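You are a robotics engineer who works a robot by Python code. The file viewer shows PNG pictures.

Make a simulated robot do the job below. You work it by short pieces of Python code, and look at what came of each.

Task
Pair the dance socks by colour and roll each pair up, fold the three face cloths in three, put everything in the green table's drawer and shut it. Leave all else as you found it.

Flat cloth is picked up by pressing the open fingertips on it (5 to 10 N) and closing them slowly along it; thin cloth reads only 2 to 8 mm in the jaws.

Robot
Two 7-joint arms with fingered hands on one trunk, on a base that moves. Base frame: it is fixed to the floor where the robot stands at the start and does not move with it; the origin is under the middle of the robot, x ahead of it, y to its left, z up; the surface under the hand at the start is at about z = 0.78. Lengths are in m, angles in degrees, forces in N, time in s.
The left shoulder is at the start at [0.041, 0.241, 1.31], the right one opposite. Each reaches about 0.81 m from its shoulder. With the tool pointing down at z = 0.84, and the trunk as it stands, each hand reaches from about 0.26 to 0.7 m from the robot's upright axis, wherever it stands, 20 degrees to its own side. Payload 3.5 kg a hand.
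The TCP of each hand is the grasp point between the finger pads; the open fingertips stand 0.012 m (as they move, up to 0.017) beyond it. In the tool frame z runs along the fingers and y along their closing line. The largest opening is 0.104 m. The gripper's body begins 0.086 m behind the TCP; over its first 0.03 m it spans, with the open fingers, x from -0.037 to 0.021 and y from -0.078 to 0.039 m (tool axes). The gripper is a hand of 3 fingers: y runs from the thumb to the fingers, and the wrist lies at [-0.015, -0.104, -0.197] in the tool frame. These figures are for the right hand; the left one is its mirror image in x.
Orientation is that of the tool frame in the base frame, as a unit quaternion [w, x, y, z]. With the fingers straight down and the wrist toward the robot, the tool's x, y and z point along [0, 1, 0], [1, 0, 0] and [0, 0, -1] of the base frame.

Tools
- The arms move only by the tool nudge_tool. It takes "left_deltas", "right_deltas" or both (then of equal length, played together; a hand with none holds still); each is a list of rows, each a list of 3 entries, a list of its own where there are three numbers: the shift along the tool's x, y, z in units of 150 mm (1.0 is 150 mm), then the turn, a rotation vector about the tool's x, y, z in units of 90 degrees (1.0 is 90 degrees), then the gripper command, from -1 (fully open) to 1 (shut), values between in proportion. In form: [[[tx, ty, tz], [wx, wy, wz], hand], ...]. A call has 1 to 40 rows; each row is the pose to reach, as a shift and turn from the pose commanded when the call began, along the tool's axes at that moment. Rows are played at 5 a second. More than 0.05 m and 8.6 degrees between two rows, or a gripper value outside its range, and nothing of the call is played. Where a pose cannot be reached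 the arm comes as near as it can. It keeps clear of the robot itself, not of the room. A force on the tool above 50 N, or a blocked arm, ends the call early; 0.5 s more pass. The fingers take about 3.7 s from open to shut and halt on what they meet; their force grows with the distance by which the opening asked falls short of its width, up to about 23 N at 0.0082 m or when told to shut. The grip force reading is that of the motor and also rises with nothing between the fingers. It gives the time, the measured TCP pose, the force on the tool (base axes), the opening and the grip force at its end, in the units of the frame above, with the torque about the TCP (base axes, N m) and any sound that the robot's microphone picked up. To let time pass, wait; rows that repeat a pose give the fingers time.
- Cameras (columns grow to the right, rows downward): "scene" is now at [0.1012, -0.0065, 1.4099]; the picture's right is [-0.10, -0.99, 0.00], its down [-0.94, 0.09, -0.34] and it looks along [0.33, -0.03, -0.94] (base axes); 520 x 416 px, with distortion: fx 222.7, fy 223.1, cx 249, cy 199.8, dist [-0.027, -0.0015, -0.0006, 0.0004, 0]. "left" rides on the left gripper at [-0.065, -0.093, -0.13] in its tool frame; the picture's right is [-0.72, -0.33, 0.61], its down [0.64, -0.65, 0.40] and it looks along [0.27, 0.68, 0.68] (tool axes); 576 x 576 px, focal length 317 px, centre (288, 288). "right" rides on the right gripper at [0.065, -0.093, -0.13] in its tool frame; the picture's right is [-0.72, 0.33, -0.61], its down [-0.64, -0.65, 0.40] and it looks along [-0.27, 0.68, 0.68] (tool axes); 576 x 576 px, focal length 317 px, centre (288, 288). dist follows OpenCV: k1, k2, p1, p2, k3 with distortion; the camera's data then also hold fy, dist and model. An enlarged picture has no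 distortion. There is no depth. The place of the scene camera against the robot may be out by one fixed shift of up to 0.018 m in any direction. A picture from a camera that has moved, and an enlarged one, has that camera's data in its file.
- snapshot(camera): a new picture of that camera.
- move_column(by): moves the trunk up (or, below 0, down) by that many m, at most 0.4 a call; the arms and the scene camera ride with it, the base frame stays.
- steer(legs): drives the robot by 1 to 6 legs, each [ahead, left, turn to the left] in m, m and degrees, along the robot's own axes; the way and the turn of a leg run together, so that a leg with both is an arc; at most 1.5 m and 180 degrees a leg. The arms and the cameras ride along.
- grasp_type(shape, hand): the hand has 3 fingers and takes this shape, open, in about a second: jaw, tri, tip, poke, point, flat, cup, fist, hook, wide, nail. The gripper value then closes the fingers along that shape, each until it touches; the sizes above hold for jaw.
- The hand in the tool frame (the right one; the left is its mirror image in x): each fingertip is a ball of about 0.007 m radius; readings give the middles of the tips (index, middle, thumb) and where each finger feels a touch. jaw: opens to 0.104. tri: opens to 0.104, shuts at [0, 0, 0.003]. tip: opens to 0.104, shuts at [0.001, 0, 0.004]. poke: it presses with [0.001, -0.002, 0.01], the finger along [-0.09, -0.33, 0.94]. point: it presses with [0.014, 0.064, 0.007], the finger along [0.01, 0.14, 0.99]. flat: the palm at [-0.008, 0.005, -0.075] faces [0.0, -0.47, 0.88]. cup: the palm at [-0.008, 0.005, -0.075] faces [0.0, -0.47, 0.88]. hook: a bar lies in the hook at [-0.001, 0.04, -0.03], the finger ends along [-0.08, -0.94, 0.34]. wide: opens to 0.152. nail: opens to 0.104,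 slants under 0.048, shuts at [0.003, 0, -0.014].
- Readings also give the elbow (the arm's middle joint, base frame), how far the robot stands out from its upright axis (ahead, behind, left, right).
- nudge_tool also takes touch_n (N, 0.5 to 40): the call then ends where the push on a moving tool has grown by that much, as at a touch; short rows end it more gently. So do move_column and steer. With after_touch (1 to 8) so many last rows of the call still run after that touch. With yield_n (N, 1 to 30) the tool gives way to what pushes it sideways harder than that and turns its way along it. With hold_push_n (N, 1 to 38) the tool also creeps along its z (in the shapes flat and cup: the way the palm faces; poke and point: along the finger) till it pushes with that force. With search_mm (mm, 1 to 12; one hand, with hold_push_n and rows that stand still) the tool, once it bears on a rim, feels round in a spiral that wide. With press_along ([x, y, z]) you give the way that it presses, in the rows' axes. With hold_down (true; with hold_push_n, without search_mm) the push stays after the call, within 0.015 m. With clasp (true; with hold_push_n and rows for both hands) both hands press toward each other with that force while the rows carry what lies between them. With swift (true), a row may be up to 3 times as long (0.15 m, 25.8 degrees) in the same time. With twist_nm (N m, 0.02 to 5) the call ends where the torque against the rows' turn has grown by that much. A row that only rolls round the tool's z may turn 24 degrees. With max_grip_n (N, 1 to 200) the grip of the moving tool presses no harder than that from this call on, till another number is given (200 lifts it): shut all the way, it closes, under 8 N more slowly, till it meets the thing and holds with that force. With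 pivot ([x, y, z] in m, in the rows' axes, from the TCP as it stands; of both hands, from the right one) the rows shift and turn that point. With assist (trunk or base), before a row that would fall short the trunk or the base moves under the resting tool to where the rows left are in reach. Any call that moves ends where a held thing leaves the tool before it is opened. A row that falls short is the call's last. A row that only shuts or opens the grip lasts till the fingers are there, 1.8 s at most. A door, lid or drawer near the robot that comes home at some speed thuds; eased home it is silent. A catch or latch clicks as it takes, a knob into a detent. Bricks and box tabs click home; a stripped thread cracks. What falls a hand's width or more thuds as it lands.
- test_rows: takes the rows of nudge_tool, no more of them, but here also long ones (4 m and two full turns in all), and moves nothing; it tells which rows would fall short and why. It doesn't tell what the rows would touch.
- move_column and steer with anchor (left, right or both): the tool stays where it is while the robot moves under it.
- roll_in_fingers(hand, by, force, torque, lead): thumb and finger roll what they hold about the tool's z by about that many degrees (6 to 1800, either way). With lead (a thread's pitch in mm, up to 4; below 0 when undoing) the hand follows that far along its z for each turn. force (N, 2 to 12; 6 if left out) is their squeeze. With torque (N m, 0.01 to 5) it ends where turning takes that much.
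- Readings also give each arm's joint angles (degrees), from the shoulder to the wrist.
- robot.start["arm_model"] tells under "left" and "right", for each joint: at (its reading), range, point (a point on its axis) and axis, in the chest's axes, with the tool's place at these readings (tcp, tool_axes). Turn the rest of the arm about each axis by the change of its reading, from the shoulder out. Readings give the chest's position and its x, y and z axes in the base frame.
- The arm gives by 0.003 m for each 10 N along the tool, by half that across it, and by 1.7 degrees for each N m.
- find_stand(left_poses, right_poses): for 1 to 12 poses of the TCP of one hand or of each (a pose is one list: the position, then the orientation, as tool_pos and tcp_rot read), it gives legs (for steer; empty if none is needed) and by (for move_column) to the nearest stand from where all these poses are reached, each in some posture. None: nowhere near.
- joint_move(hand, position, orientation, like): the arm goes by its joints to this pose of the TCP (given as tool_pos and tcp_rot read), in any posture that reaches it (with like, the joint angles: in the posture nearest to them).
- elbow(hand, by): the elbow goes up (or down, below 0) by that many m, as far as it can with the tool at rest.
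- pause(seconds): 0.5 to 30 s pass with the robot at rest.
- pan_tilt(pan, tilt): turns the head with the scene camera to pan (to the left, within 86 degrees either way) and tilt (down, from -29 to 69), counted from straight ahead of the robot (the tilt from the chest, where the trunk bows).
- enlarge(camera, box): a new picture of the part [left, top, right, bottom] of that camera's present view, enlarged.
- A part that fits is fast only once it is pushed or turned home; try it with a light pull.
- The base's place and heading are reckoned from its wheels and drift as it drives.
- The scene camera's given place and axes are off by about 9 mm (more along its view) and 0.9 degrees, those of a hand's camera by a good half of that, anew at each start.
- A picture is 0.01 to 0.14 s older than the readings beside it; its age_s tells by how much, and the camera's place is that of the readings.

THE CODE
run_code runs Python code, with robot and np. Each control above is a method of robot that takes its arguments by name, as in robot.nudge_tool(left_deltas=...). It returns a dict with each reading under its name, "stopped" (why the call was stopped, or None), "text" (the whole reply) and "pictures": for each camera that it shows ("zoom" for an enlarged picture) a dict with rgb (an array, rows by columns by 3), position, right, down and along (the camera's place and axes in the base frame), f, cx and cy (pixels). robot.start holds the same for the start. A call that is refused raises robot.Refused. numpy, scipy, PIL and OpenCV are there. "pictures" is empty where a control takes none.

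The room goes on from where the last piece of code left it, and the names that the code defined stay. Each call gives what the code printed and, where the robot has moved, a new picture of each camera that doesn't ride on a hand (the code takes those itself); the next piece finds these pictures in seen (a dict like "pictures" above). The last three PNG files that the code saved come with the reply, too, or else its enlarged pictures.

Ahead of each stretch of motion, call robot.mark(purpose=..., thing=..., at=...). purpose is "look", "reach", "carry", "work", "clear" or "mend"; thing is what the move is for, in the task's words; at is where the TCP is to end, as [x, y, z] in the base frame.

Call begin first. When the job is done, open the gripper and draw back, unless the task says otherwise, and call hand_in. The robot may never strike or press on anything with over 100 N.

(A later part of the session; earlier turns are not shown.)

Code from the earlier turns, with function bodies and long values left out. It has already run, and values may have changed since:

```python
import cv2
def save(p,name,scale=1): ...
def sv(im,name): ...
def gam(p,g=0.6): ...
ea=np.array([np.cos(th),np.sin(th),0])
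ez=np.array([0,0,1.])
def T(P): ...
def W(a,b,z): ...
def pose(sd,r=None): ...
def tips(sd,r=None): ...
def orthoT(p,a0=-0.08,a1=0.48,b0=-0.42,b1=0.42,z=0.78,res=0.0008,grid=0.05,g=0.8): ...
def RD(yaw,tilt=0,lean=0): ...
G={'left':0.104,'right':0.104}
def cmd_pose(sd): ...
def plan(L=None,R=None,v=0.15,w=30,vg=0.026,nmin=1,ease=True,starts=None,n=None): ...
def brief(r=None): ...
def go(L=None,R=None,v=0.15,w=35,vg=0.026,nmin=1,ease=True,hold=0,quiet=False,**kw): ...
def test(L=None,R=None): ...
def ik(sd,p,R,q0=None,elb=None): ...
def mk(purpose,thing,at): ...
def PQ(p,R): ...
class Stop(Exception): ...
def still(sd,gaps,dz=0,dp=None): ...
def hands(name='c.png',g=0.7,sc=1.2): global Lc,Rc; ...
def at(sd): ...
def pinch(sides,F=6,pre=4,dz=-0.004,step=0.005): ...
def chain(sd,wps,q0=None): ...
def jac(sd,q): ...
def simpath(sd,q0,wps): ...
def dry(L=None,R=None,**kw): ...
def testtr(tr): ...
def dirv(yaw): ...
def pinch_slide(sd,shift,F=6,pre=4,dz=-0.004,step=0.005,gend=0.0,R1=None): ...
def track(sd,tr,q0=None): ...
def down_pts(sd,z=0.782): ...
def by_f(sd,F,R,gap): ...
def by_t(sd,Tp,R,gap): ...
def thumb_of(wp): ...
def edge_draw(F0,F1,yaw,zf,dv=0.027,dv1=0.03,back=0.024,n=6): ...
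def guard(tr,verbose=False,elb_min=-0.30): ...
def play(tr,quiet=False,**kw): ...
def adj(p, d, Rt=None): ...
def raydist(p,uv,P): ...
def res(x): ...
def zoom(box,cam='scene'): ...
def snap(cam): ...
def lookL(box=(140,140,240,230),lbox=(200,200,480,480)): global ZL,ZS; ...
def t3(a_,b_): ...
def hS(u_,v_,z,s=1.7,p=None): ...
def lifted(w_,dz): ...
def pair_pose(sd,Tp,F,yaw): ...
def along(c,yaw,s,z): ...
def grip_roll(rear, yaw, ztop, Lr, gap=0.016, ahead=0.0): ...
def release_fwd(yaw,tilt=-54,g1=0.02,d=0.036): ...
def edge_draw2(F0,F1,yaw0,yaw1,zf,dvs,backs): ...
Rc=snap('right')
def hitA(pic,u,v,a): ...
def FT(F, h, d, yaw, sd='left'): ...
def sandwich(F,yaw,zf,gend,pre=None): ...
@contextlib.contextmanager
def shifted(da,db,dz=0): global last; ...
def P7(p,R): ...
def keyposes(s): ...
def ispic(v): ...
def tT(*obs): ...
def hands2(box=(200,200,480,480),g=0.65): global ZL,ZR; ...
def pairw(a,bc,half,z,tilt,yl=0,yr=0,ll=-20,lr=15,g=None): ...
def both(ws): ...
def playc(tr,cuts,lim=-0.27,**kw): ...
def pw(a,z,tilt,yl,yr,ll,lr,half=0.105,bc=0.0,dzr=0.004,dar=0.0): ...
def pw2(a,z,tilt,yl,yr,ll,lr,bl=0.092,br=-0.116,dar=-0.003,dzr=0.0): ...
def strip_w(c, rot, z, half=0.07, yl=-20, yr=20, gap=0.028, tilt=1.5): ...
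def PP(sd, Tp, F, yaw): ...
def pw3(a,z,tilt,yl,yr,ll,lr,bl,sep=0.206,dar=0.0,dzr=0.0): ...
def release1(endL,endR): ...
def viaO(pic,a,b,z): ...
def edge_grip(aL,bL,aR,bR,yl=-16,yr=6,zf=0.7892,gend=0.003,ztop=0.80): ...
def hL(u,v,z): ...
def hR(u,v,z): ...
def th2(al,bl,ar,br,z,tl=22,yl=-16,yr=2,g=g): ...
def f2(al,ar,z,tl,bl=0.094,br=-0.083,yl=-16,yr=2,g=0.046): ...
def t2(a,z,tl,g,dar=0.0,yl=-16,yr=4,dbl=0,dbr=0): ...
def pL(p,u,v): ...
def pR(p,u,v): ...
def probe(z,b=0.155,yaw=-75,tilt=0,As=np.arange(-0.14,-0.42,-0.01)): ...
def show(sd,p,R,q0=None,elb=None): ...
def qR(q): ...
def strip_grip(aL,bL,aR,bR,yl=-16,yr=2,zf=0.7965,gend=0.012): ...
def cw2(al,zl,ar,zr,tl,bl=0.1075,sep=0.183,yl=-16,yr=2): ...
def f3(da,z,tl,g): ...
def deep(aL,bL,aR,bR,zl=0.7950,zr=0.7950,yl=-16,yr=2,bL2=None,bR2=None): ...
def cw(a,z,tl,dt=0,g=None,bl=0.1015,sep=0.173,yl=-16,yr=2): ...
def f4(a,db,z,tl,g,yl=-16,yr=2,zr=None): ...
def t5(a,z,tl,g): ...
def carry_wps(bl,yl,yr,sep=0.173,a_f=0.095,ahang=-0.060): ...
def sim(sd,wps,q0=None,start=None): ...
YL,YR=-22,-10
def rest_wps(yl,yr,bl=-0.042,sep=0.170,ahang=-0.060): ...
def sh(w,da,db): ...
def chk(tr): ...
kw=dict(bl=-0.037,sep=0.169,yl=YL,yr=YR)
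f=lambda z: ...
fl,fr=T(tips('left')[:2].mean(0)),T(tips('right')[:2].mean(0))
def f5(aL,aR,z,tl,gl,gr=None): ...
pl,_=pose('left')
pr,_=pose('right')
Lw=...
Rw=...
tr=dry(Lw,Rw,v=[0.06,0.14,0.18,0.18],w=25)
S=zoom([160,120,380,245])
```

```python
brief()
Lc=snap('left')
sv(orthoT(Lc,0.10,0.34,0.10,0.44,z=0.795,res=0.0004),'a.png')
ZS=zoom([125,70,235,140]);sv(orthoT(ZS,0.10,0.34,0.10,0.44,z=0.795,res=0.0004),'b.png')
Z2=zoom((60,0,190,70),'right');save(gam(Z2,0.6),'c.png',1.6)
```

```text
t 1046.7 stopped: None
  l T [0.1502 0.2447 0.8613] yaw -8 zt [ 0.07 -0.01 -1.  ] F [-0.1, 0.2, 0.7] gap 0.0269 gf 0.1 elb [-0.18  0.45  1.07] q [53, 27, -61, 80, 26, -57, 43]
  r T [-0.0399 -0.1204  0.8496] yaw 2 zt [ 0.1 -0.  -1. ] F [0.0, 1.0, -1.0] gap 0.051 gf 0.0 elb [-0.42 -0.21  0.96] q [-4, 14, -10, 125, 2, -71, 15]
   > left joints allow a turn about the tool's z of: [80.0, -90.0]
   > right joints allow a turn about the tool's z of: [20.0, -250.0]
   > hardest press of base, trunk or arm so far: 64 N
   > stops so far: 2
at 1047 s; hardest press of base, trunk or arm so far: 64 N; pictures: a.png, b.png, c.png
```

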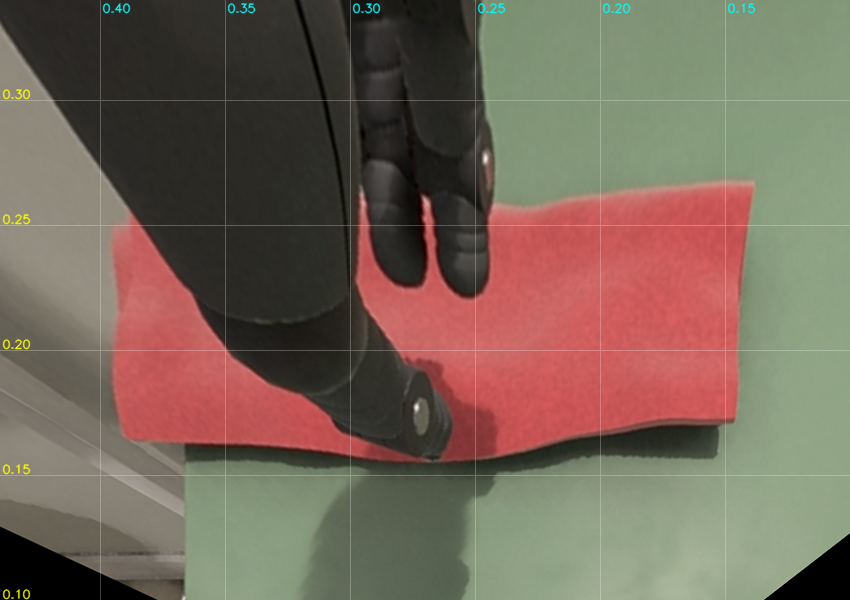

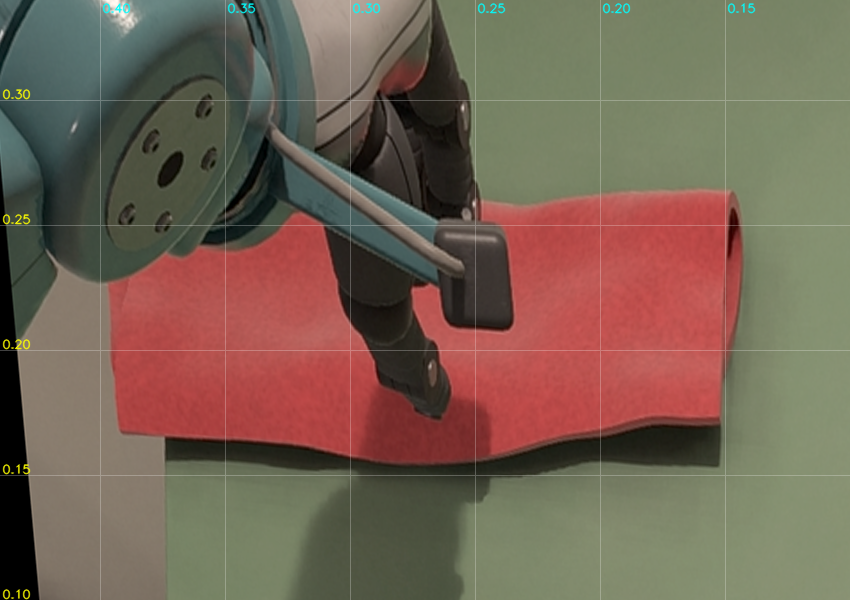

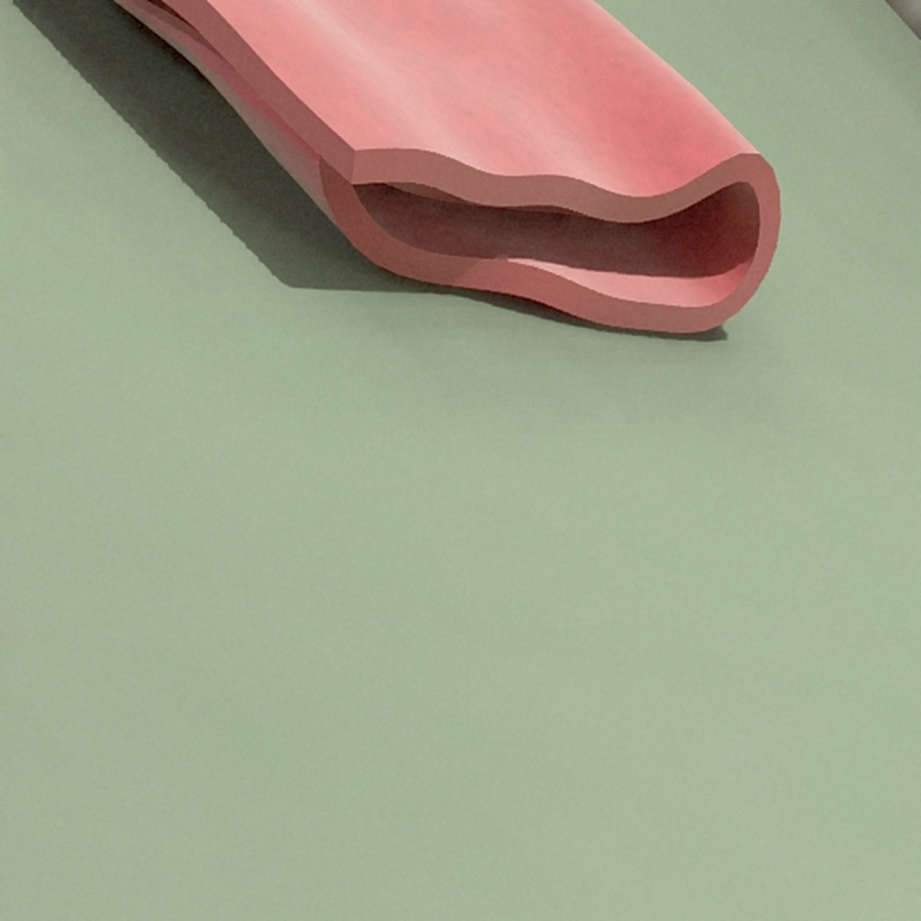

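```python
Rr=RD(-6,1.5)
tr0=dry([(W(0.207,0.268,0.832),Rr,0.024),(W(0.213,0.270,0.801),Rr,0.024)],None,v=[0.1,0.045]);chk(tr0)
play(tr0,quiet=True)
st=(W(0.213,0.270,0.797),Rr,0.024)
tr1=plan(L=[(W(0.075,0.134,0.797),Rr,0.024)],v=0.07,starts={'left':st})
tr={'left':[st]*2+tr1['left']};chk(tr)
mk('carry','red face cloth',W(0.075,0.134,0.798))
play(tr,hold_push_n=3.5)
ZS=zoom([170,90,320,200]);sv(orthoT(ZS,-0.04,0.2,-0.04,0.32,z=0.795,res=0.0004),'a.png')
hands(g=0.7)
```

```text
left n 8 elbow b 0.37..0.44 zmin 1.07 wrist amax 0.11 bmin 0.28 zmin 1.00 cam zmin 0.929 err 0.000 qmin [ 54  12 -61  38  27 -55  26] qmax [ 60  25 -61  75  37 -38  41]
t 1052.6 stopped: None
  l T [0.0761 0.1345 0.8007] yaw -6 zt [ 0.03 -0.   -1.  ] F [1.4, 0.5, 3.0] gap 0.0248 gf 0.1 elb [-0.21  0.38  1.02] q [43, 13, -63, 80, 7, -65, 56]
  r T [-0.0398 -0.1202  0.8498] yaw 2 zt [ 0.1 -0.  -1. ] F [-0.1, 0.8, -0.7] gap 0.051 gf 0.1 elb [-0.42 -0.21  0.96] q [-4, 14, -10, 125, 2, -71, 15]
   > left joints allow a turn about the tool's z of: [100.0, -80.0]
   > hardest press of base, trunk or arm so far: 64 N
   > stops so far: 2
at 1053 s; hardest press of base, trunk or arm so far: 64 N; pictures: scene, a.png, c.png
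```

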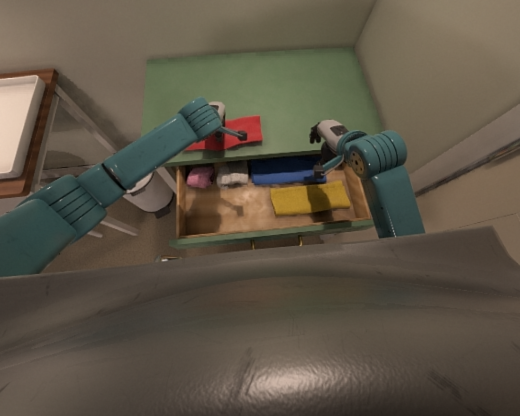

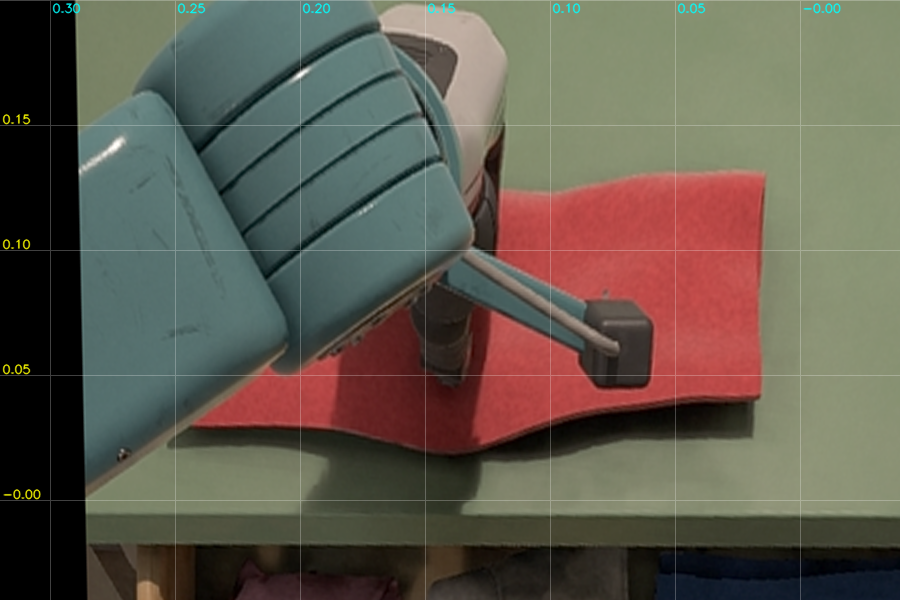

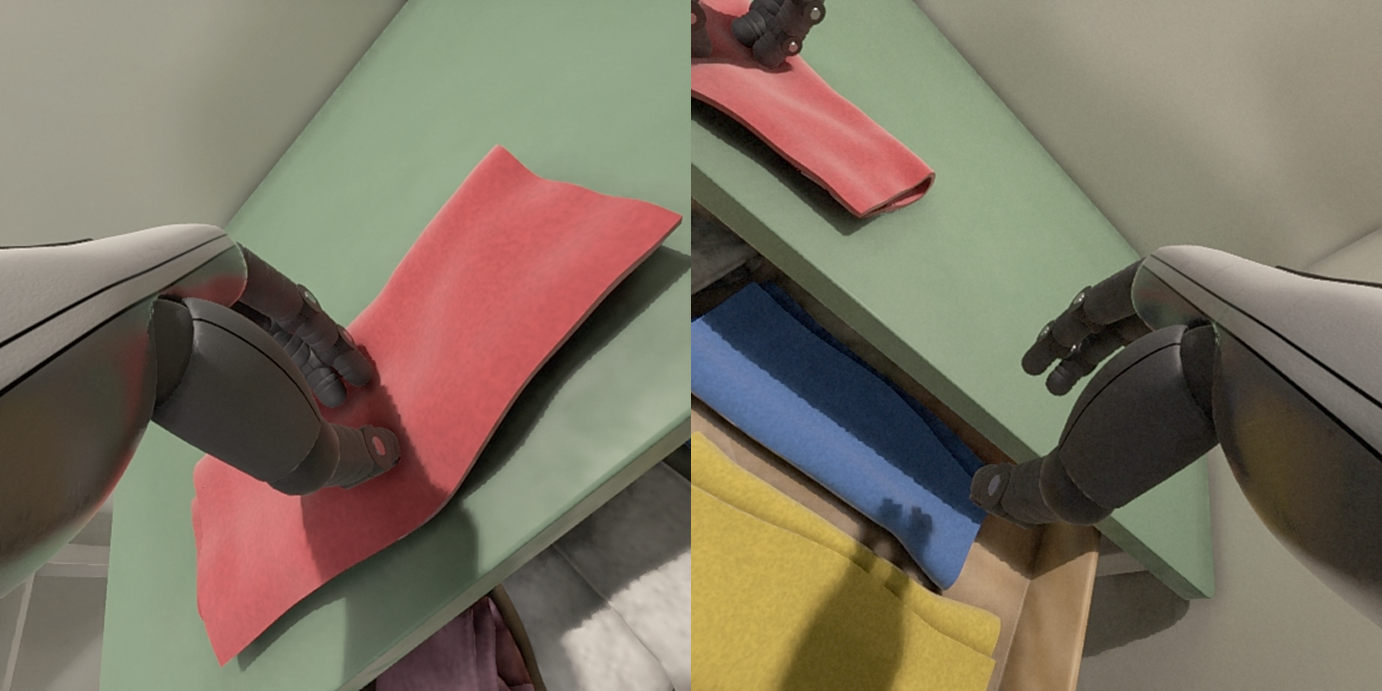

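```python
tT(pL(Lc,682,218),pR(Rc,862,216));tT(pL(Lc,498,146),pR(Rc,929,171))
for z in(0.795,0.80,0.805): print(z,hL(222,665,z),hL(197,470,z),hL(430,522,z))
def red_wps(yl,yr,ahang=-0.060):
    d=deep(0.074,0.226,0.083,0.053,zl=0.7946,zr=0.7942,yl=yl,yr=yr,bL2=0.222,bR2=0.050)
    ws=[cw(a,z,t,dt,bl=0.221,sep=0.171,yl=yl,yr=yr) for a,z,t,dt in [(-0.030,0.803,45,-2),(-0.060,0.804,42,-2),(-0.064,0.775,36,0),(ahang,0.752,30,0),(ahang-0.012,0.744,25,0),(ahang-0.040,0.730,18,0),(ahang-0.058,0.712,12,0),(ahang-0.065,0.699,9,0),(ahang-0.080,0.699,3,0)]]
    L_,R_=both(ws)
    return d['left']+L_,d['right']+R_
for yl,yr in [(-3,10),(-3,18),(-5,26)]:
    L_,R_=red_wps(yl,yr);print(yl,yr)
    L_=[(pose('left')[0]+0.03*ez,RD(yl,3),0.04)]+L_;R_=[(W(0.0,-0.03,0.85),RD(yr,5),0.055)]+R_
    sim('left',L_);sim('right',R_)
    testtr(plan(L_,R_,v=0.1,w=30))
```

```text
[0.0388 0.0109 0.8002] [0.0008 0.0008]
[0.114  0.0135 0.8107] [0.0022 0.0022]
0.795 [0.029 0.249 0.795] [0.132 0.251 0.795] [0.02  0.135 0.795]
0.8 [0.027 0.243 0.8  ] [0.126 0.245 0.8  ] [0.018 0.133 0.8  ]
0.805 [0.025 0.237 0.805] [0.12  0.238 0.805] [0.016 0.131 0.805]
-3 10
l err 0.000@18/46 elb b 0.38..0.48 a -0.39 z 0.97 wr b 0.16 qmin [6, 13, -66, 81, -81, -72, 57] qmax [44, 33, -60, 105, 7, -55, 116] dq 11.0
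r err 0.000@21/49 elb b -0.21..-0.03 a -0.52 z 0.95 wr b -0.13 qmin [-25, -23, -28, 83, -58, -73, 13] qmax [17, 13, 0, 125, 1, 22, 38] dq 14.0
every row is in reach
-3 18
l err 0.000@18/46 elb b 0.38..0.48 a -0.39 z 0.97 wr b 0.16 qmin [6, 13, -66, 81, -81, -72, 57] qmax [44, 33, -60, 105, 7, -55, 116] dq 11.0
r err 0.000@21/49 elb b -0.21..-0.10 a -0.50 z 0.95 wr b -0.13 qmin [-20, -7, -27, 85, -27, -72, 7] qmax [18, 14, -11, 125, 6, 16, 18] dq 10.0
every row is in reach
-5 26
l err 0.000@18/46 elb b 0.38..0.48 a -0.39 z 0.97 wr b 0.16 qmin [4, 13, -65, 82, -83, -70, 56] qmax [44, 34, -60, 105, 8, -51, 117] dq 12.0
r err 0.000@21/49 elb b -0.21..-0.13 a -0.48 z 0.95 wr b -0.14 qmin [-16, 0, -27, 85, -8, -71, -1] qmax [20, 15, -11, 125, 15, 14, 14] dq 9.0
every row is in reach
at 1053 s; hardest press of base, trunk or arm so far: 64 N; pictures: scene
```

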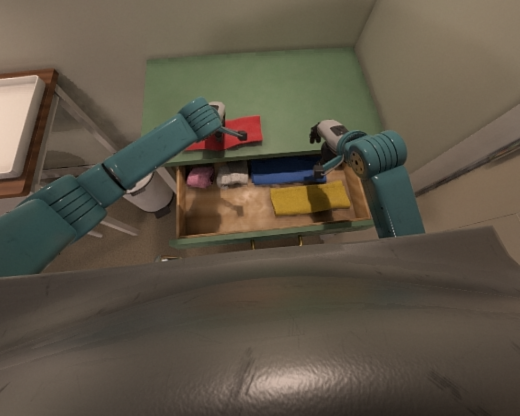

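```python
YL,YR=-3,20
dg=deep(0.077,0.215,0.086,0.054,zl=0.7946,zr=0.7942,yl=YL,yr=YR,bL2=0.217,bR2=0.056)
pl,_=pose('left')
Lw=[(pl+0.028*ez,RD(-5,2),0.030),(W(0.052,0.195,0.836),RD(YL,4),0.052)]+dg['left'][:2]
Rw=[(W(-0.025,-0.095,0.852),RD(6,6),0.053),(W(0.035,0.015,0.842),RD(17,4),0.056)]+dg['right'][:2]
tr=dry(Lw,Rw,v=[0.08,0.14,0.10,0.04],w=25);chk(tr)
mk('reach','red face cloth',dg['right'][-1][0])
play(tr);print([T(t).round(4) for s in('left','right') for t in tips(s)])
hands2()
```

```text
left n 13 elbow b 0.38..0.46 zmin 1.02 wrist amax -0.03 bmin 0.16 zmin 0.99 cam zmin 0.921 err 0.000 qmin [ 36  13 -63  82   6 -72  56] qmax [ 44  28 -60 101   8 -66  60]
right n 13 elbow b -0.21..-0.13 zmin 0.95 wrist amax -0.05 bmin -0.14 zmin 0.99 cam zmin 0.921 err 0.000 qmin [ -4   0 -26  89   1 -72   8] qmax [ 19  14 -10 125   2 -61  14]
t 1055.7 stopped: None
  l T [0.04   0.2143 0.7976] yaw -3 zt [ 0.05 -0.01 -1.  ] F [-0.4, 0.8, 4.4] gap 0.0565 gf 0.0 elb [-0.25  0.45  1.01] q [35, 27, -60, 96, 6, -66, 59]
  r T [0.0525 0.0437 0.7976] yaw 20 zt [ 0.06  0.02 -1.  ] F [0.1, 0.6, 2.7] gap 0.0563 gf 0.1 elb [-0.27 -0.19  0.98] q [27, 12, -43, 89, 7, -60, 26]
   > left joints allow a turn about the tool's z of: [130.0, -130.0]
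   > right joints allow a turn about the tool's z of: [50.0, -100.0]
   > hardest press of base, trunk or arm so far: 64 N
   > stops so far: 2
[array([0.0751, 0.2066, 0.7963]), array([0.0755, 0.2229, 0.7954]), array([0.0041, 0.2166, 0.7936]), array([0.0847, 0.0615, 0.7962]), array([0.09  , 0.0453, 0.7962]), array([0.018 , 0.0317, 0.7924])]
at 1056 s; hardest press of base, trunk or arm so far: 64 N; pictures: scene, c.png
```

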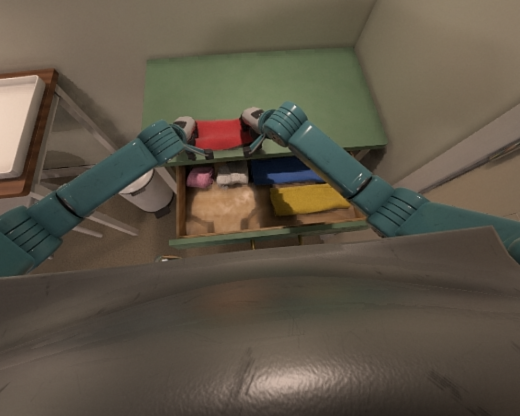

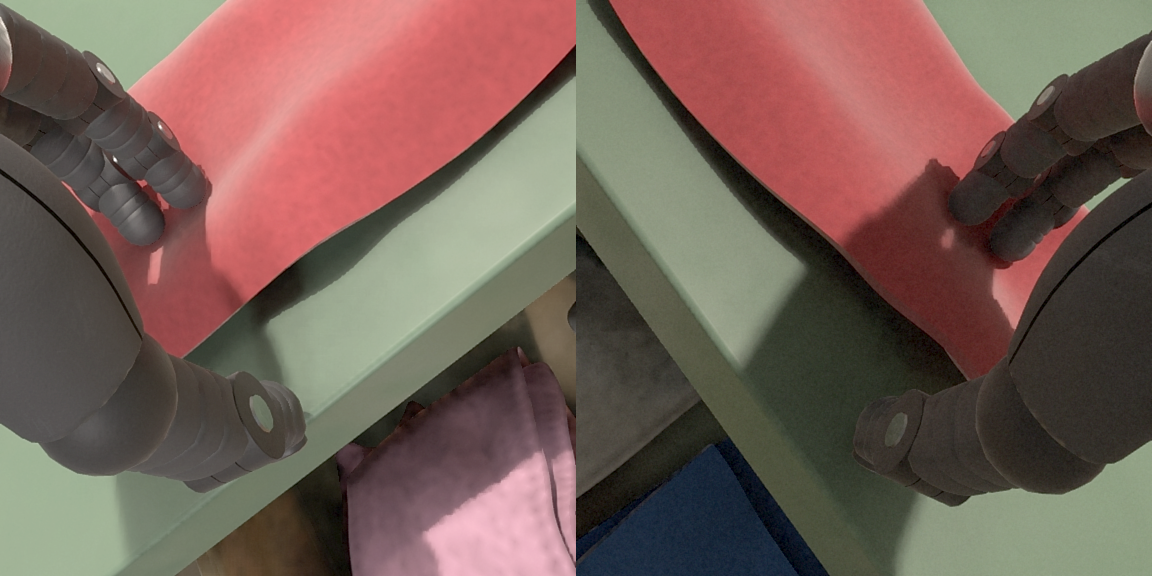

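```python
tr=dry(dg['left'][2:5],dg['right'][2:5],v=[0.06,0.05,0.045],w=25);chk(tr)
print(len(tr['right']),[ (round(x[0][5]),x[1][1].round(2)) for x in track('right',tr['right'])])
mk('work','red face cloth',dg['right'][4][0])
play(tr)
print([T(t).round(4) for s in('left','right') for t in tips(s)])
S=zoom([165,105,305,205]);sv(orthoT(S,-0.08,0.14,-0.04,0.32,z=0.785,res=0.0004),'b.png');hands2()
```

```text
left n 11 elbow b 0.45..0.47 zmin 0.98 wrist amax -0.08 bmin 0.24 zmin 0.86 cam zmin 0.818 err 0.000 qmin [ 11  28 -64  96 -66 -66  60] qmax [ 34  31 -60 105   5 -55 102]
right n 11 elbow b -0.21..-0.14 zmin 0.95 wrist amax -0.06 bmin -0.04 zmin 0.86 cam zmin 0.818 err 0.000 qmin [-11   1 -44  91 -51 -60  27] qmax [ 26  17 -22 100   6  -4  48]
11 [(-60, np.float64(-0.19)), (-60, np.float64(-0.2)), (-60, np.float64(-0.2)), (-58, np.float64(-0.2)), (-52, np.float64(-0.21)), (-46, np.float64(-0.21)), (-39, np.float64(-0.21)), (-31, np.float64(-0.2)), (-22, np.float64(-0.19)), (-10, np.float64(-0.16)), (-4, np.float64(-0.14))]
t 1058.6 stopped: None
  l T [-0.028   0.2169  0.7733] yaw -3 zt [ 0.61 -0.03 -0.79] F [1.1, 1.6, 3.7] gap 0.0661 gf 0.0 elb [-0.36  0.46  0.98] q [11, 30, -65, 96, -65, -56, 102]
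  r T [-0.0282  0.0473  0.7738] yaw 20 zt [ 0.57  0.21 -0.79] F [-0.2, 1.3, 1.9] gap 0.0659 gf 0.0 elb [-0.46 -0.15  0.95] q [-11, 2, -23, 94, -50, -4, 46]
   > left joints allow a turn about the tool's z of: [120.0, -80.0]
   > right joints allow a turn about the tool's z of: [0.0, -120.0]
   > hardest press of base, trunk or arm so far: 64 N
   > stops so far: 2
[array([0.0059, 0.2091, 0.7941]), array([0.0065, 0.2266, 0.7944]), array([-0.0578,  0.2181,  0.7454]), array([0.0019, 0.0645, 0.7948]), array([0.0075, 0.049 , 0.7953]), array([-0.0572,  0.037 ,  0.7469])]
at 1059 s; hardest press of base, trunk or arm so far: 64 N; pictures: scene, b.png, c.png
```

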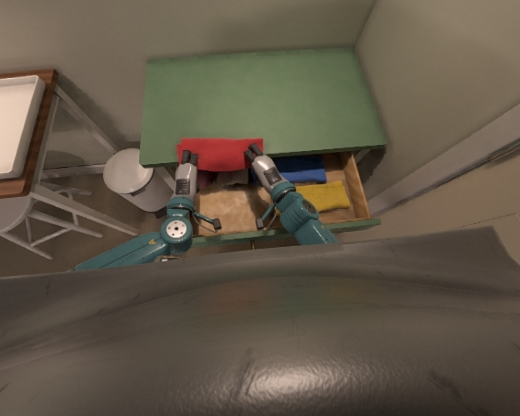

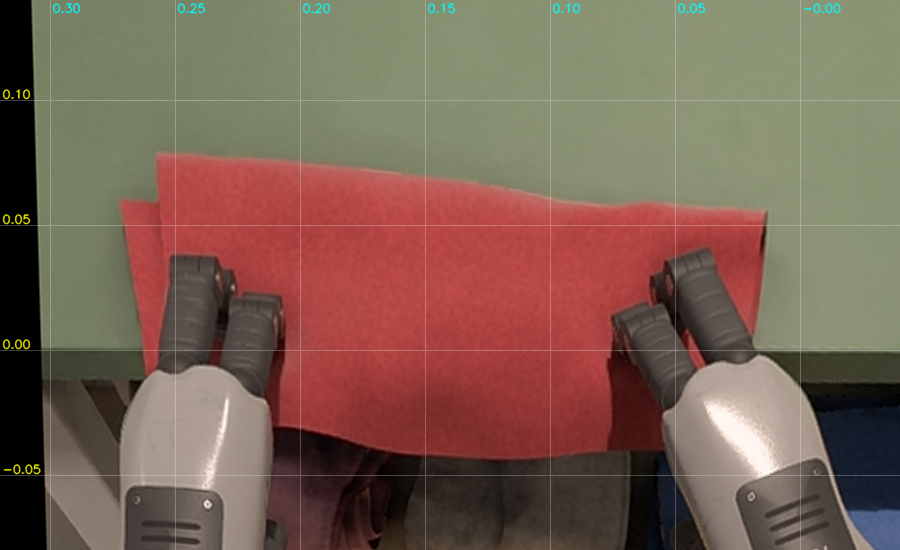

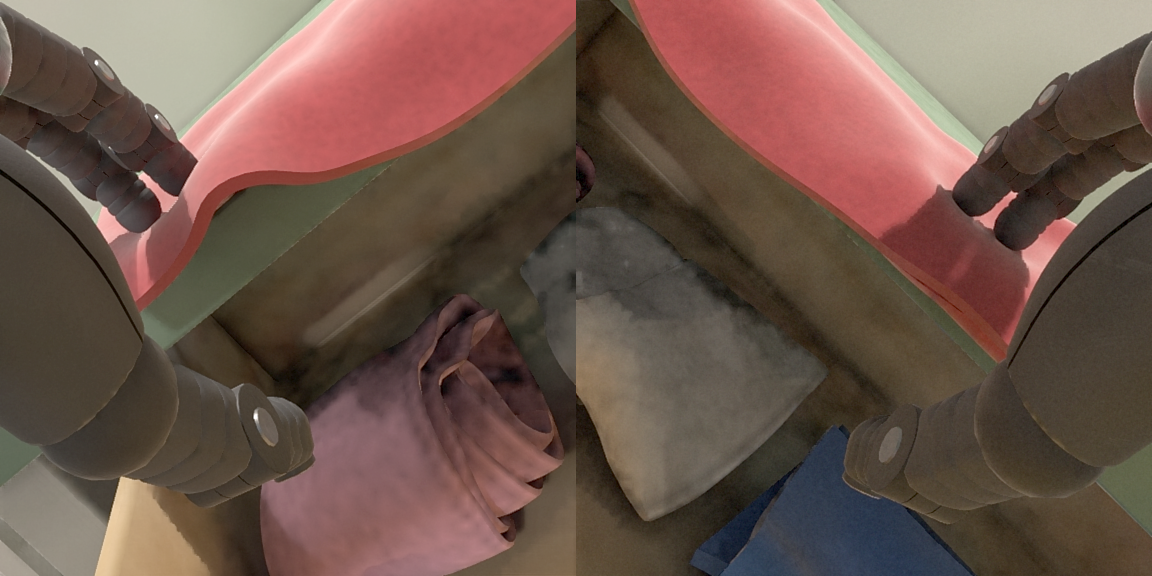

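```python
hands(g=0.55)
Z1=zoom((240,230,380,370),'left');Z2=zoom((200,270,340,410),'right')
sv(np.hstack([cv2.resize(np.asarray(gam(z,0.45)['rgb']),None,fx=1.3,fy=1.3) for z in (Z1,Z2)]),'a.png')
S1=zoom([168,130,218,180]);save(gam(S1,0.6),'b.png',1.8)
```

```text
at 1059 s; hardest press of base, trunk or arm so far: 64 N; pictures: c.png, a.png, b.png
```

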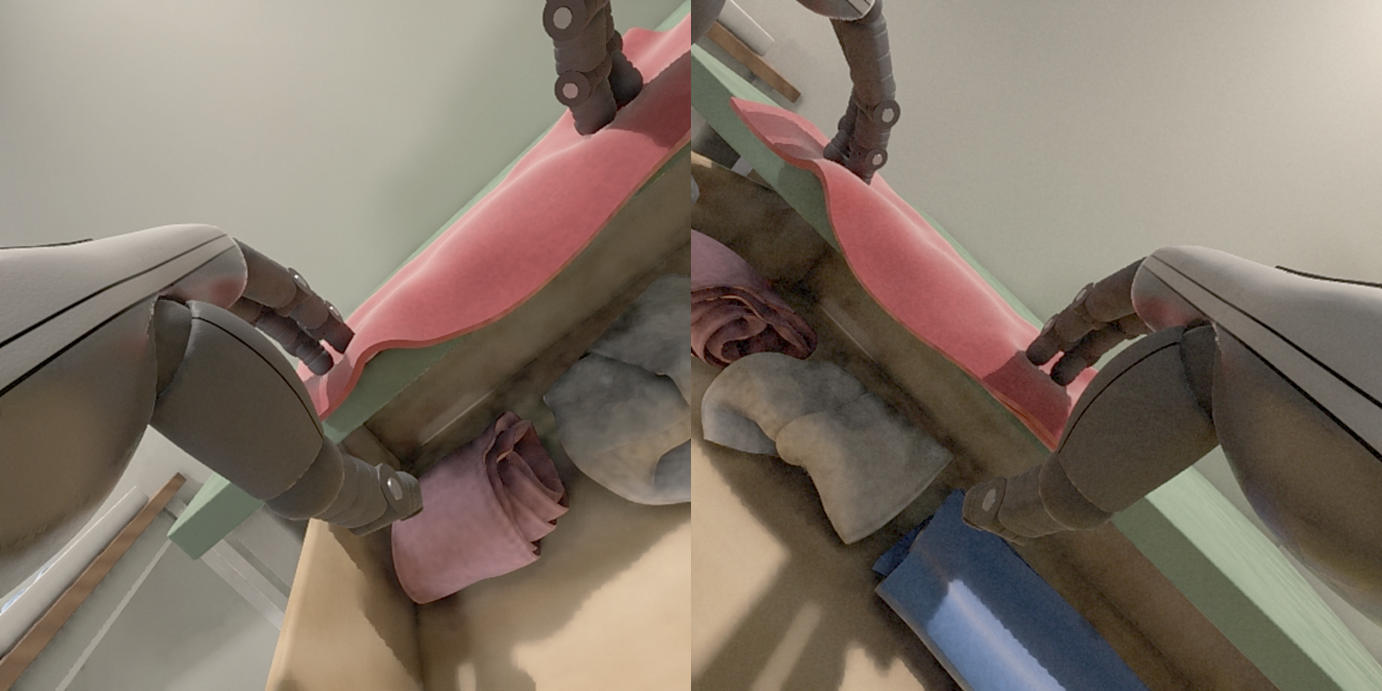

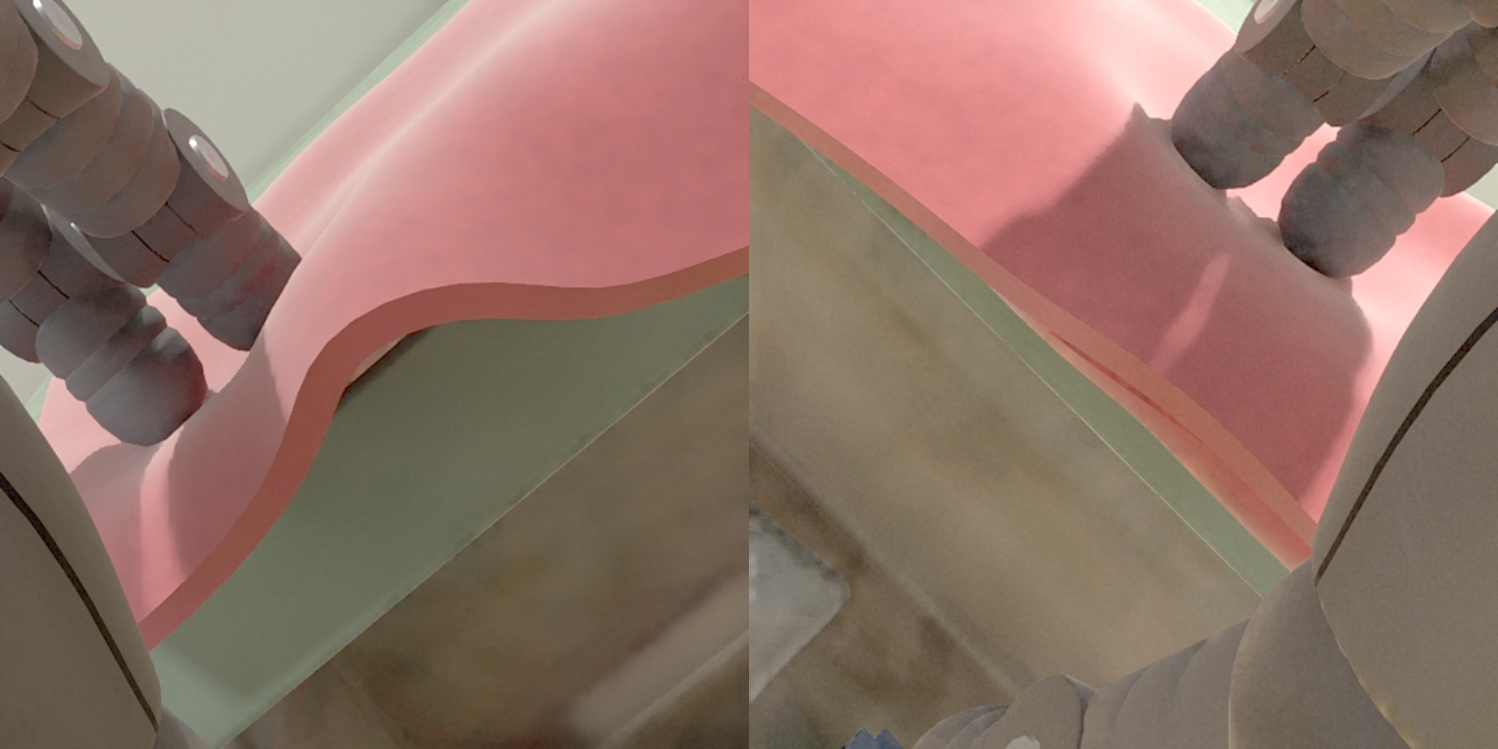

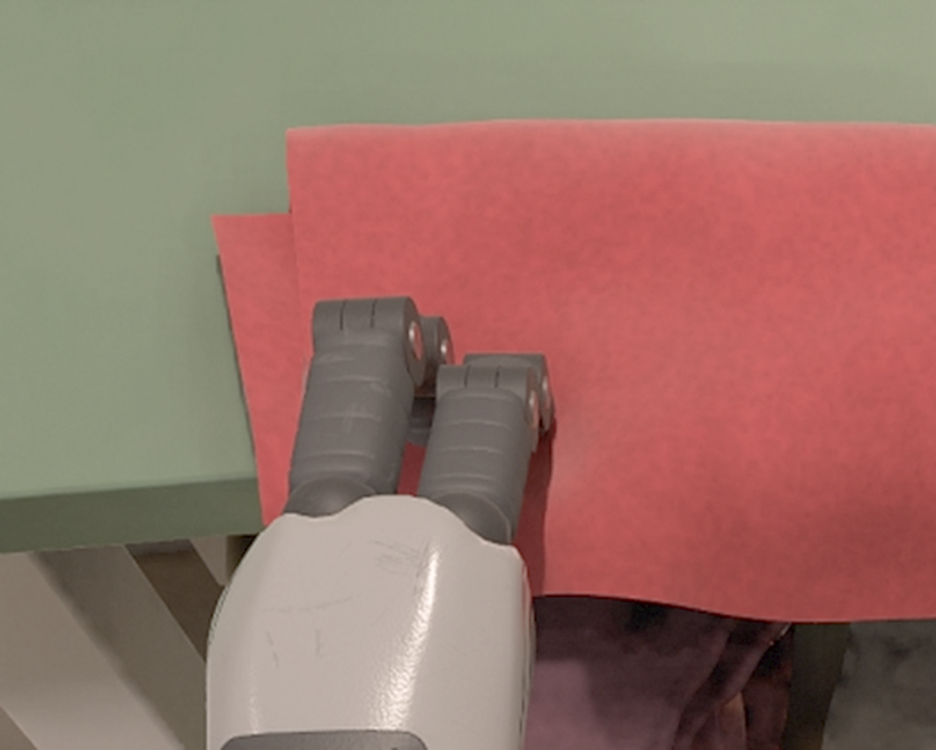

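```python
tr=dry(dg['left'][5:],dg['right'][5:],v=0.05,w=25)
for sd in tr: tr[sd]+=[tr[sd][-1]]*2
chk(tr)
mk('mend','red face cloth',W(0.026,0.217,0.818))
play(tr,max_grip_n=9)
print([T(t).round(4) for s in('left','right') for t in tips(s)])
hands2()
S=zoom([165,105,305,205]);sv(orthoT(S,-0.08,0.14,-0.04,0.32,z=0.795,res=0.0004),'b.png')
```

```text
left n 14 elbow b 0.45..0.46 zmin 0.97 wrist amax -0.23 bmin 0.24 zmin 0.83 cam zmin 0.794 err 0.000 qmin [ 11  27 -68  87 -81 -59 104] qmax [ 13  29 -66  95 -67 -56 116]
right n 14 elbow b -0.14..-0.08 zmin 0.95 wrist amax -0.21 bmin -0.04 zmin 0.83 cam zmin 0.794 err 0.000 qmin [-13 -12 -20  84 -54  -1  34] qmax [-11   0  -6  93 -51  20  45]
t 1062.7 stopped: None
  l T [-0.0129  0.2156  0.79  ] yaw -3 zt [ 0.72 -0.04 -0.7 ] F [-0.3, 1.7, 1.4] gap 0.005 gf 8.9 elb [-0.36  0.46  0.98] q [12, 29, -66, 92, -76, -57, 109]
  r T [-0.0118  0.0536  0.7906] yaw 20 zt [ 0.64  0.23 -0.73] F [0.1, 1.4, 2.1] gap 0.0011 gf 9.4 elb [-0.42 -0.19  0.95] q [-3, 12, -36, 92, -93, -16, 100]
   > left_mean force: [-0.12, 1.55, 1.47]
   > right_mean force: [0.06, 1.69, 1.59]
   > left joints allow a turn about the tool's z of: [130.0, -80.0]
   > right joints allow a turn about the tool's z of: [30.0, -120.0]
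   > hardest press of base, trunk or arm so far: 64 N
   > stops so far: 2
[array([-0.0046,  0.2094,  0.7931]), array([-0.0027,  0.225 ,  0.794 ]), array([-0.0179,  0.2157,  0.7803]), array([-0.0062,  0.0637,  0.7918]), array([0.0028, 0.0469, 0.7948]), array([-0.0175,  0.0528,  0.7801])]
at 1063 s; hardest press of base, trunk or arm so far: 64 N; pictures: scene, c.png, b.png
```

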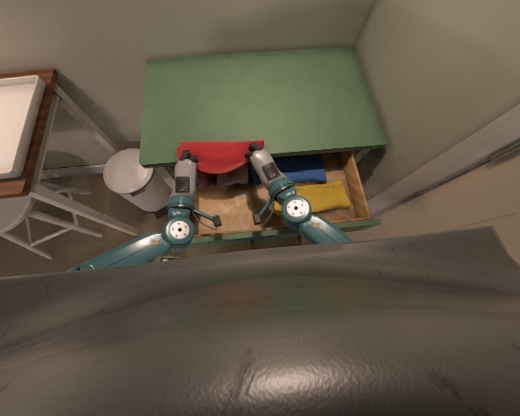

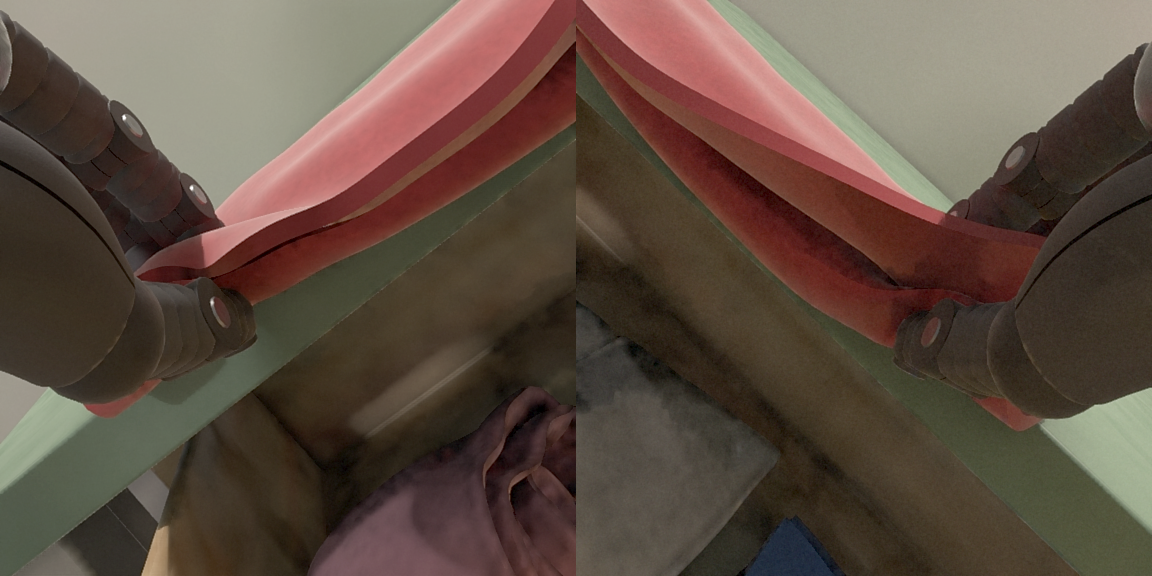

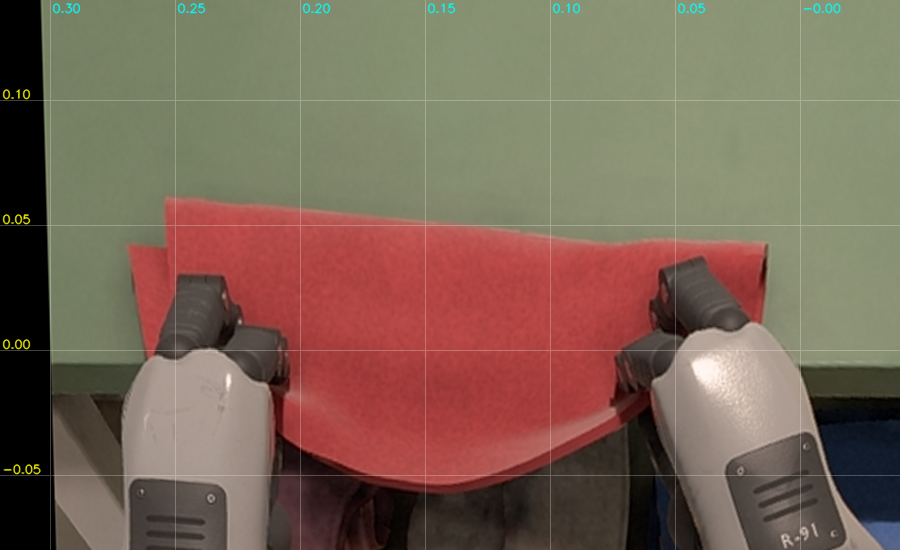

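```python
hands(g=0.55)
Z1=zoom((230,310,350,430),'left');Z2=zoom((0,60,150,210),'right')
sv(np.hstack([cv2.resize(np.asarray(gam(z,0.45)['rgb']),None,fx=1.4,fy=1.4) for z in (Z1,Z2)]),'a.png')
```

```text
at 1063 s; hardest press of base, trunk or arm so far: 64 N; pictures: c.png, a.png
```

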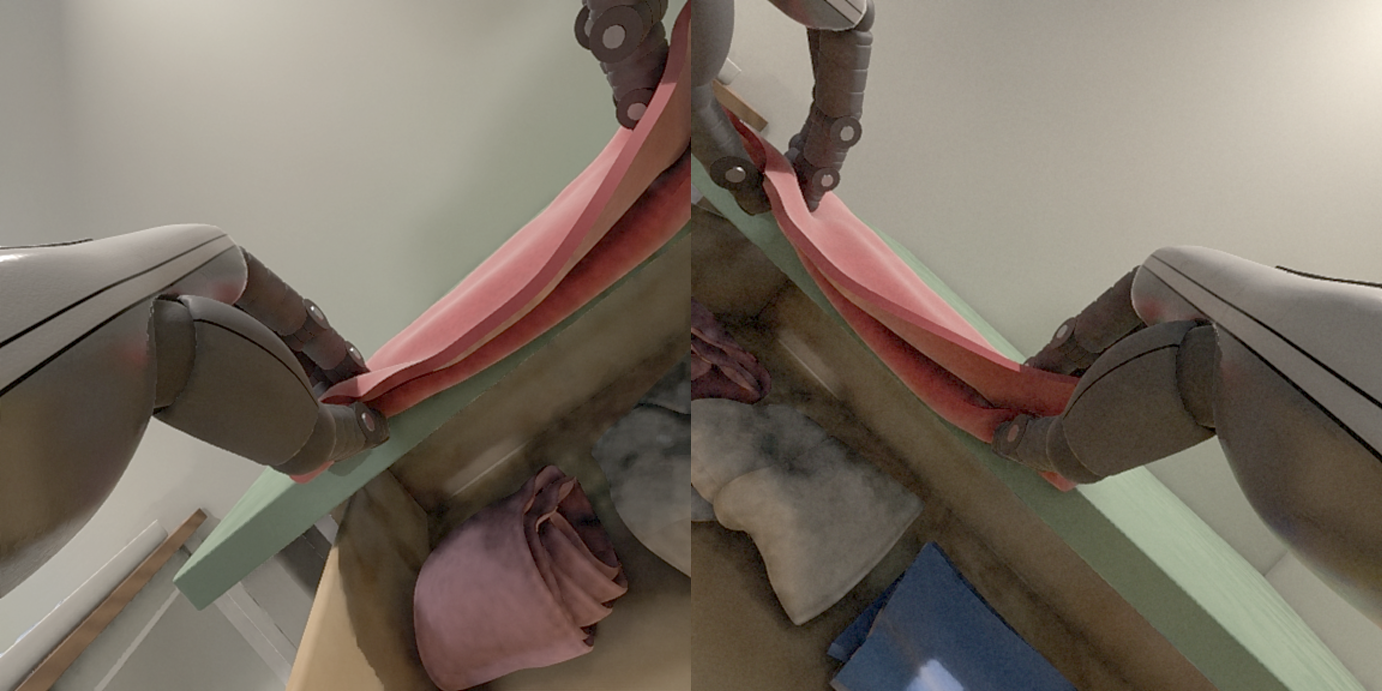

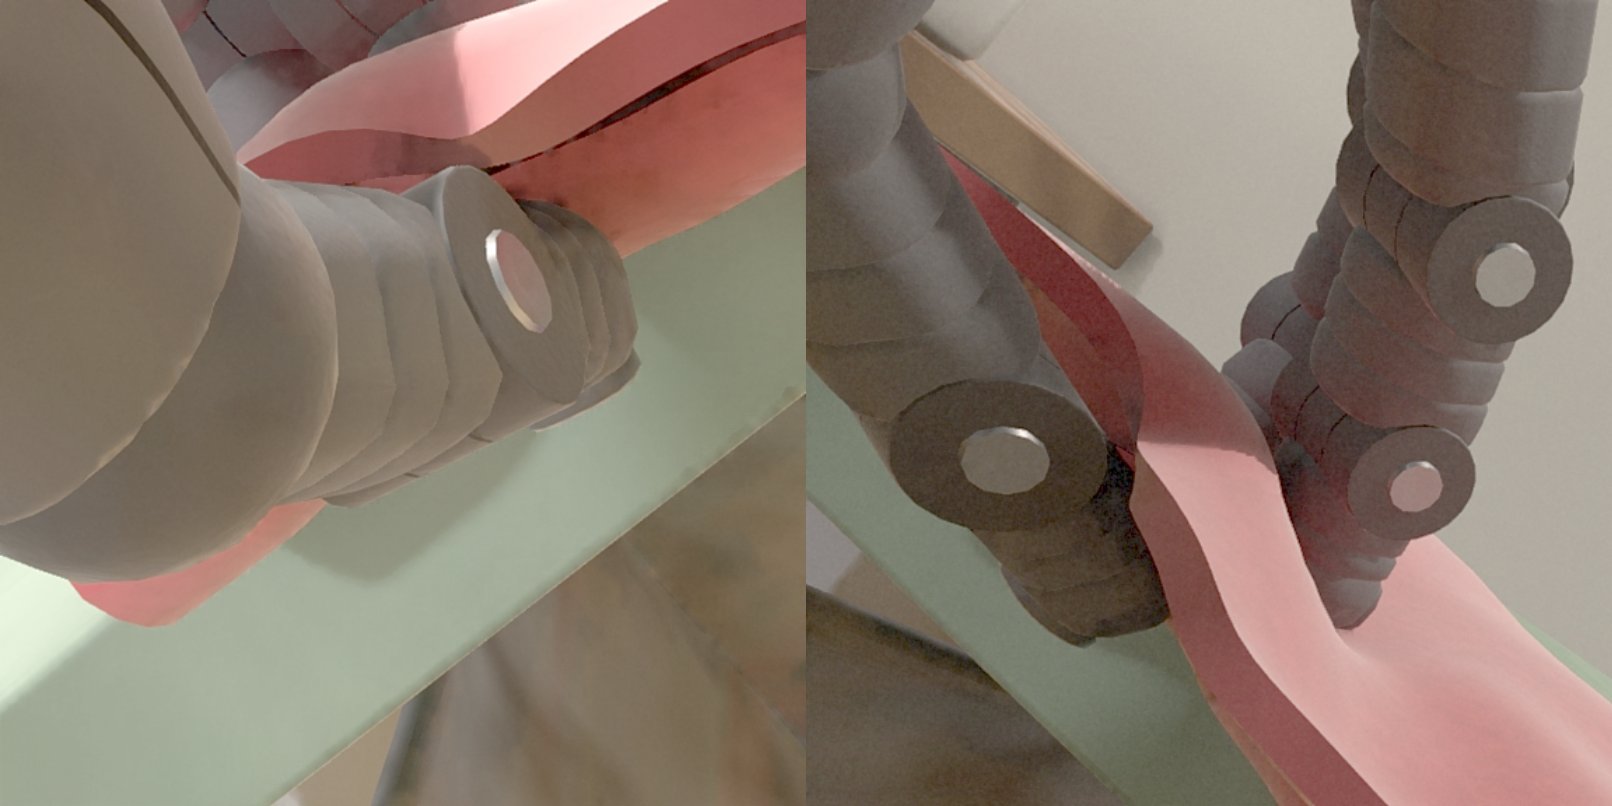

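```python
wl=[(W(-0.011,0.2156,0.802),RD(YL,46),None),(W(-0.004,0.2156,0.814),RD(YL,44),None)]
tr=dry(wl,None,v=0.04,w=20);chk(tr)
play(tr)
hands(g=0.55)
Z1=zoom((200,280,400,480),'left');Z2=zoom((0,30,200,230),'right')
sv(np.hstack([cv2.resize(np.asarray(gam(z,0.45)['rgb']),None,fx=1.3,fy=1.3) for z in (Z1,Z2)]),'a.png')
```

```text
left n 5 elbow b 0.46..0.47 zmin 0.98 wrist amax -0.22 bmin 0.24 zmin 0.86 cam zmin 0.817 err 0.000 qmin [ 12  29 -66  93 -75 -58 102] qmax [ 13  30 -64  99 -68 -57 109]
t 1064.0 stopped: None
  l T [-0.0041  0.2153  0.8134] yaw -3 zt [ 0.7  -0.04 -0.72] F [0.1, 0.9, -1.0] gap 0.005 gf 9.2 elb [-0.35  0.47  0.98] q [13, 30, -64, 99, -69, -56, 102]
  r T [-0.0117  0.0538  0.7904] yaw 20 zt [ 0.64  0.23 -0.73] F [-0.4, 1.4, 2.2] gap 0.0015 gf 9.0 elb [-0.42 -0.19  0.95] q [-3, 12, -36, 92, -93, -16, 100]
   > left joints allow a turn about the tool's z of: [130.0, -80.0]
   > hardest press of base, trunk or arm so far: 64 N
   > stops so far: 2
at 1064 s; hardest press of base, trunk or arm so far: 64 N; pictures: scene, c.png, a.png
```

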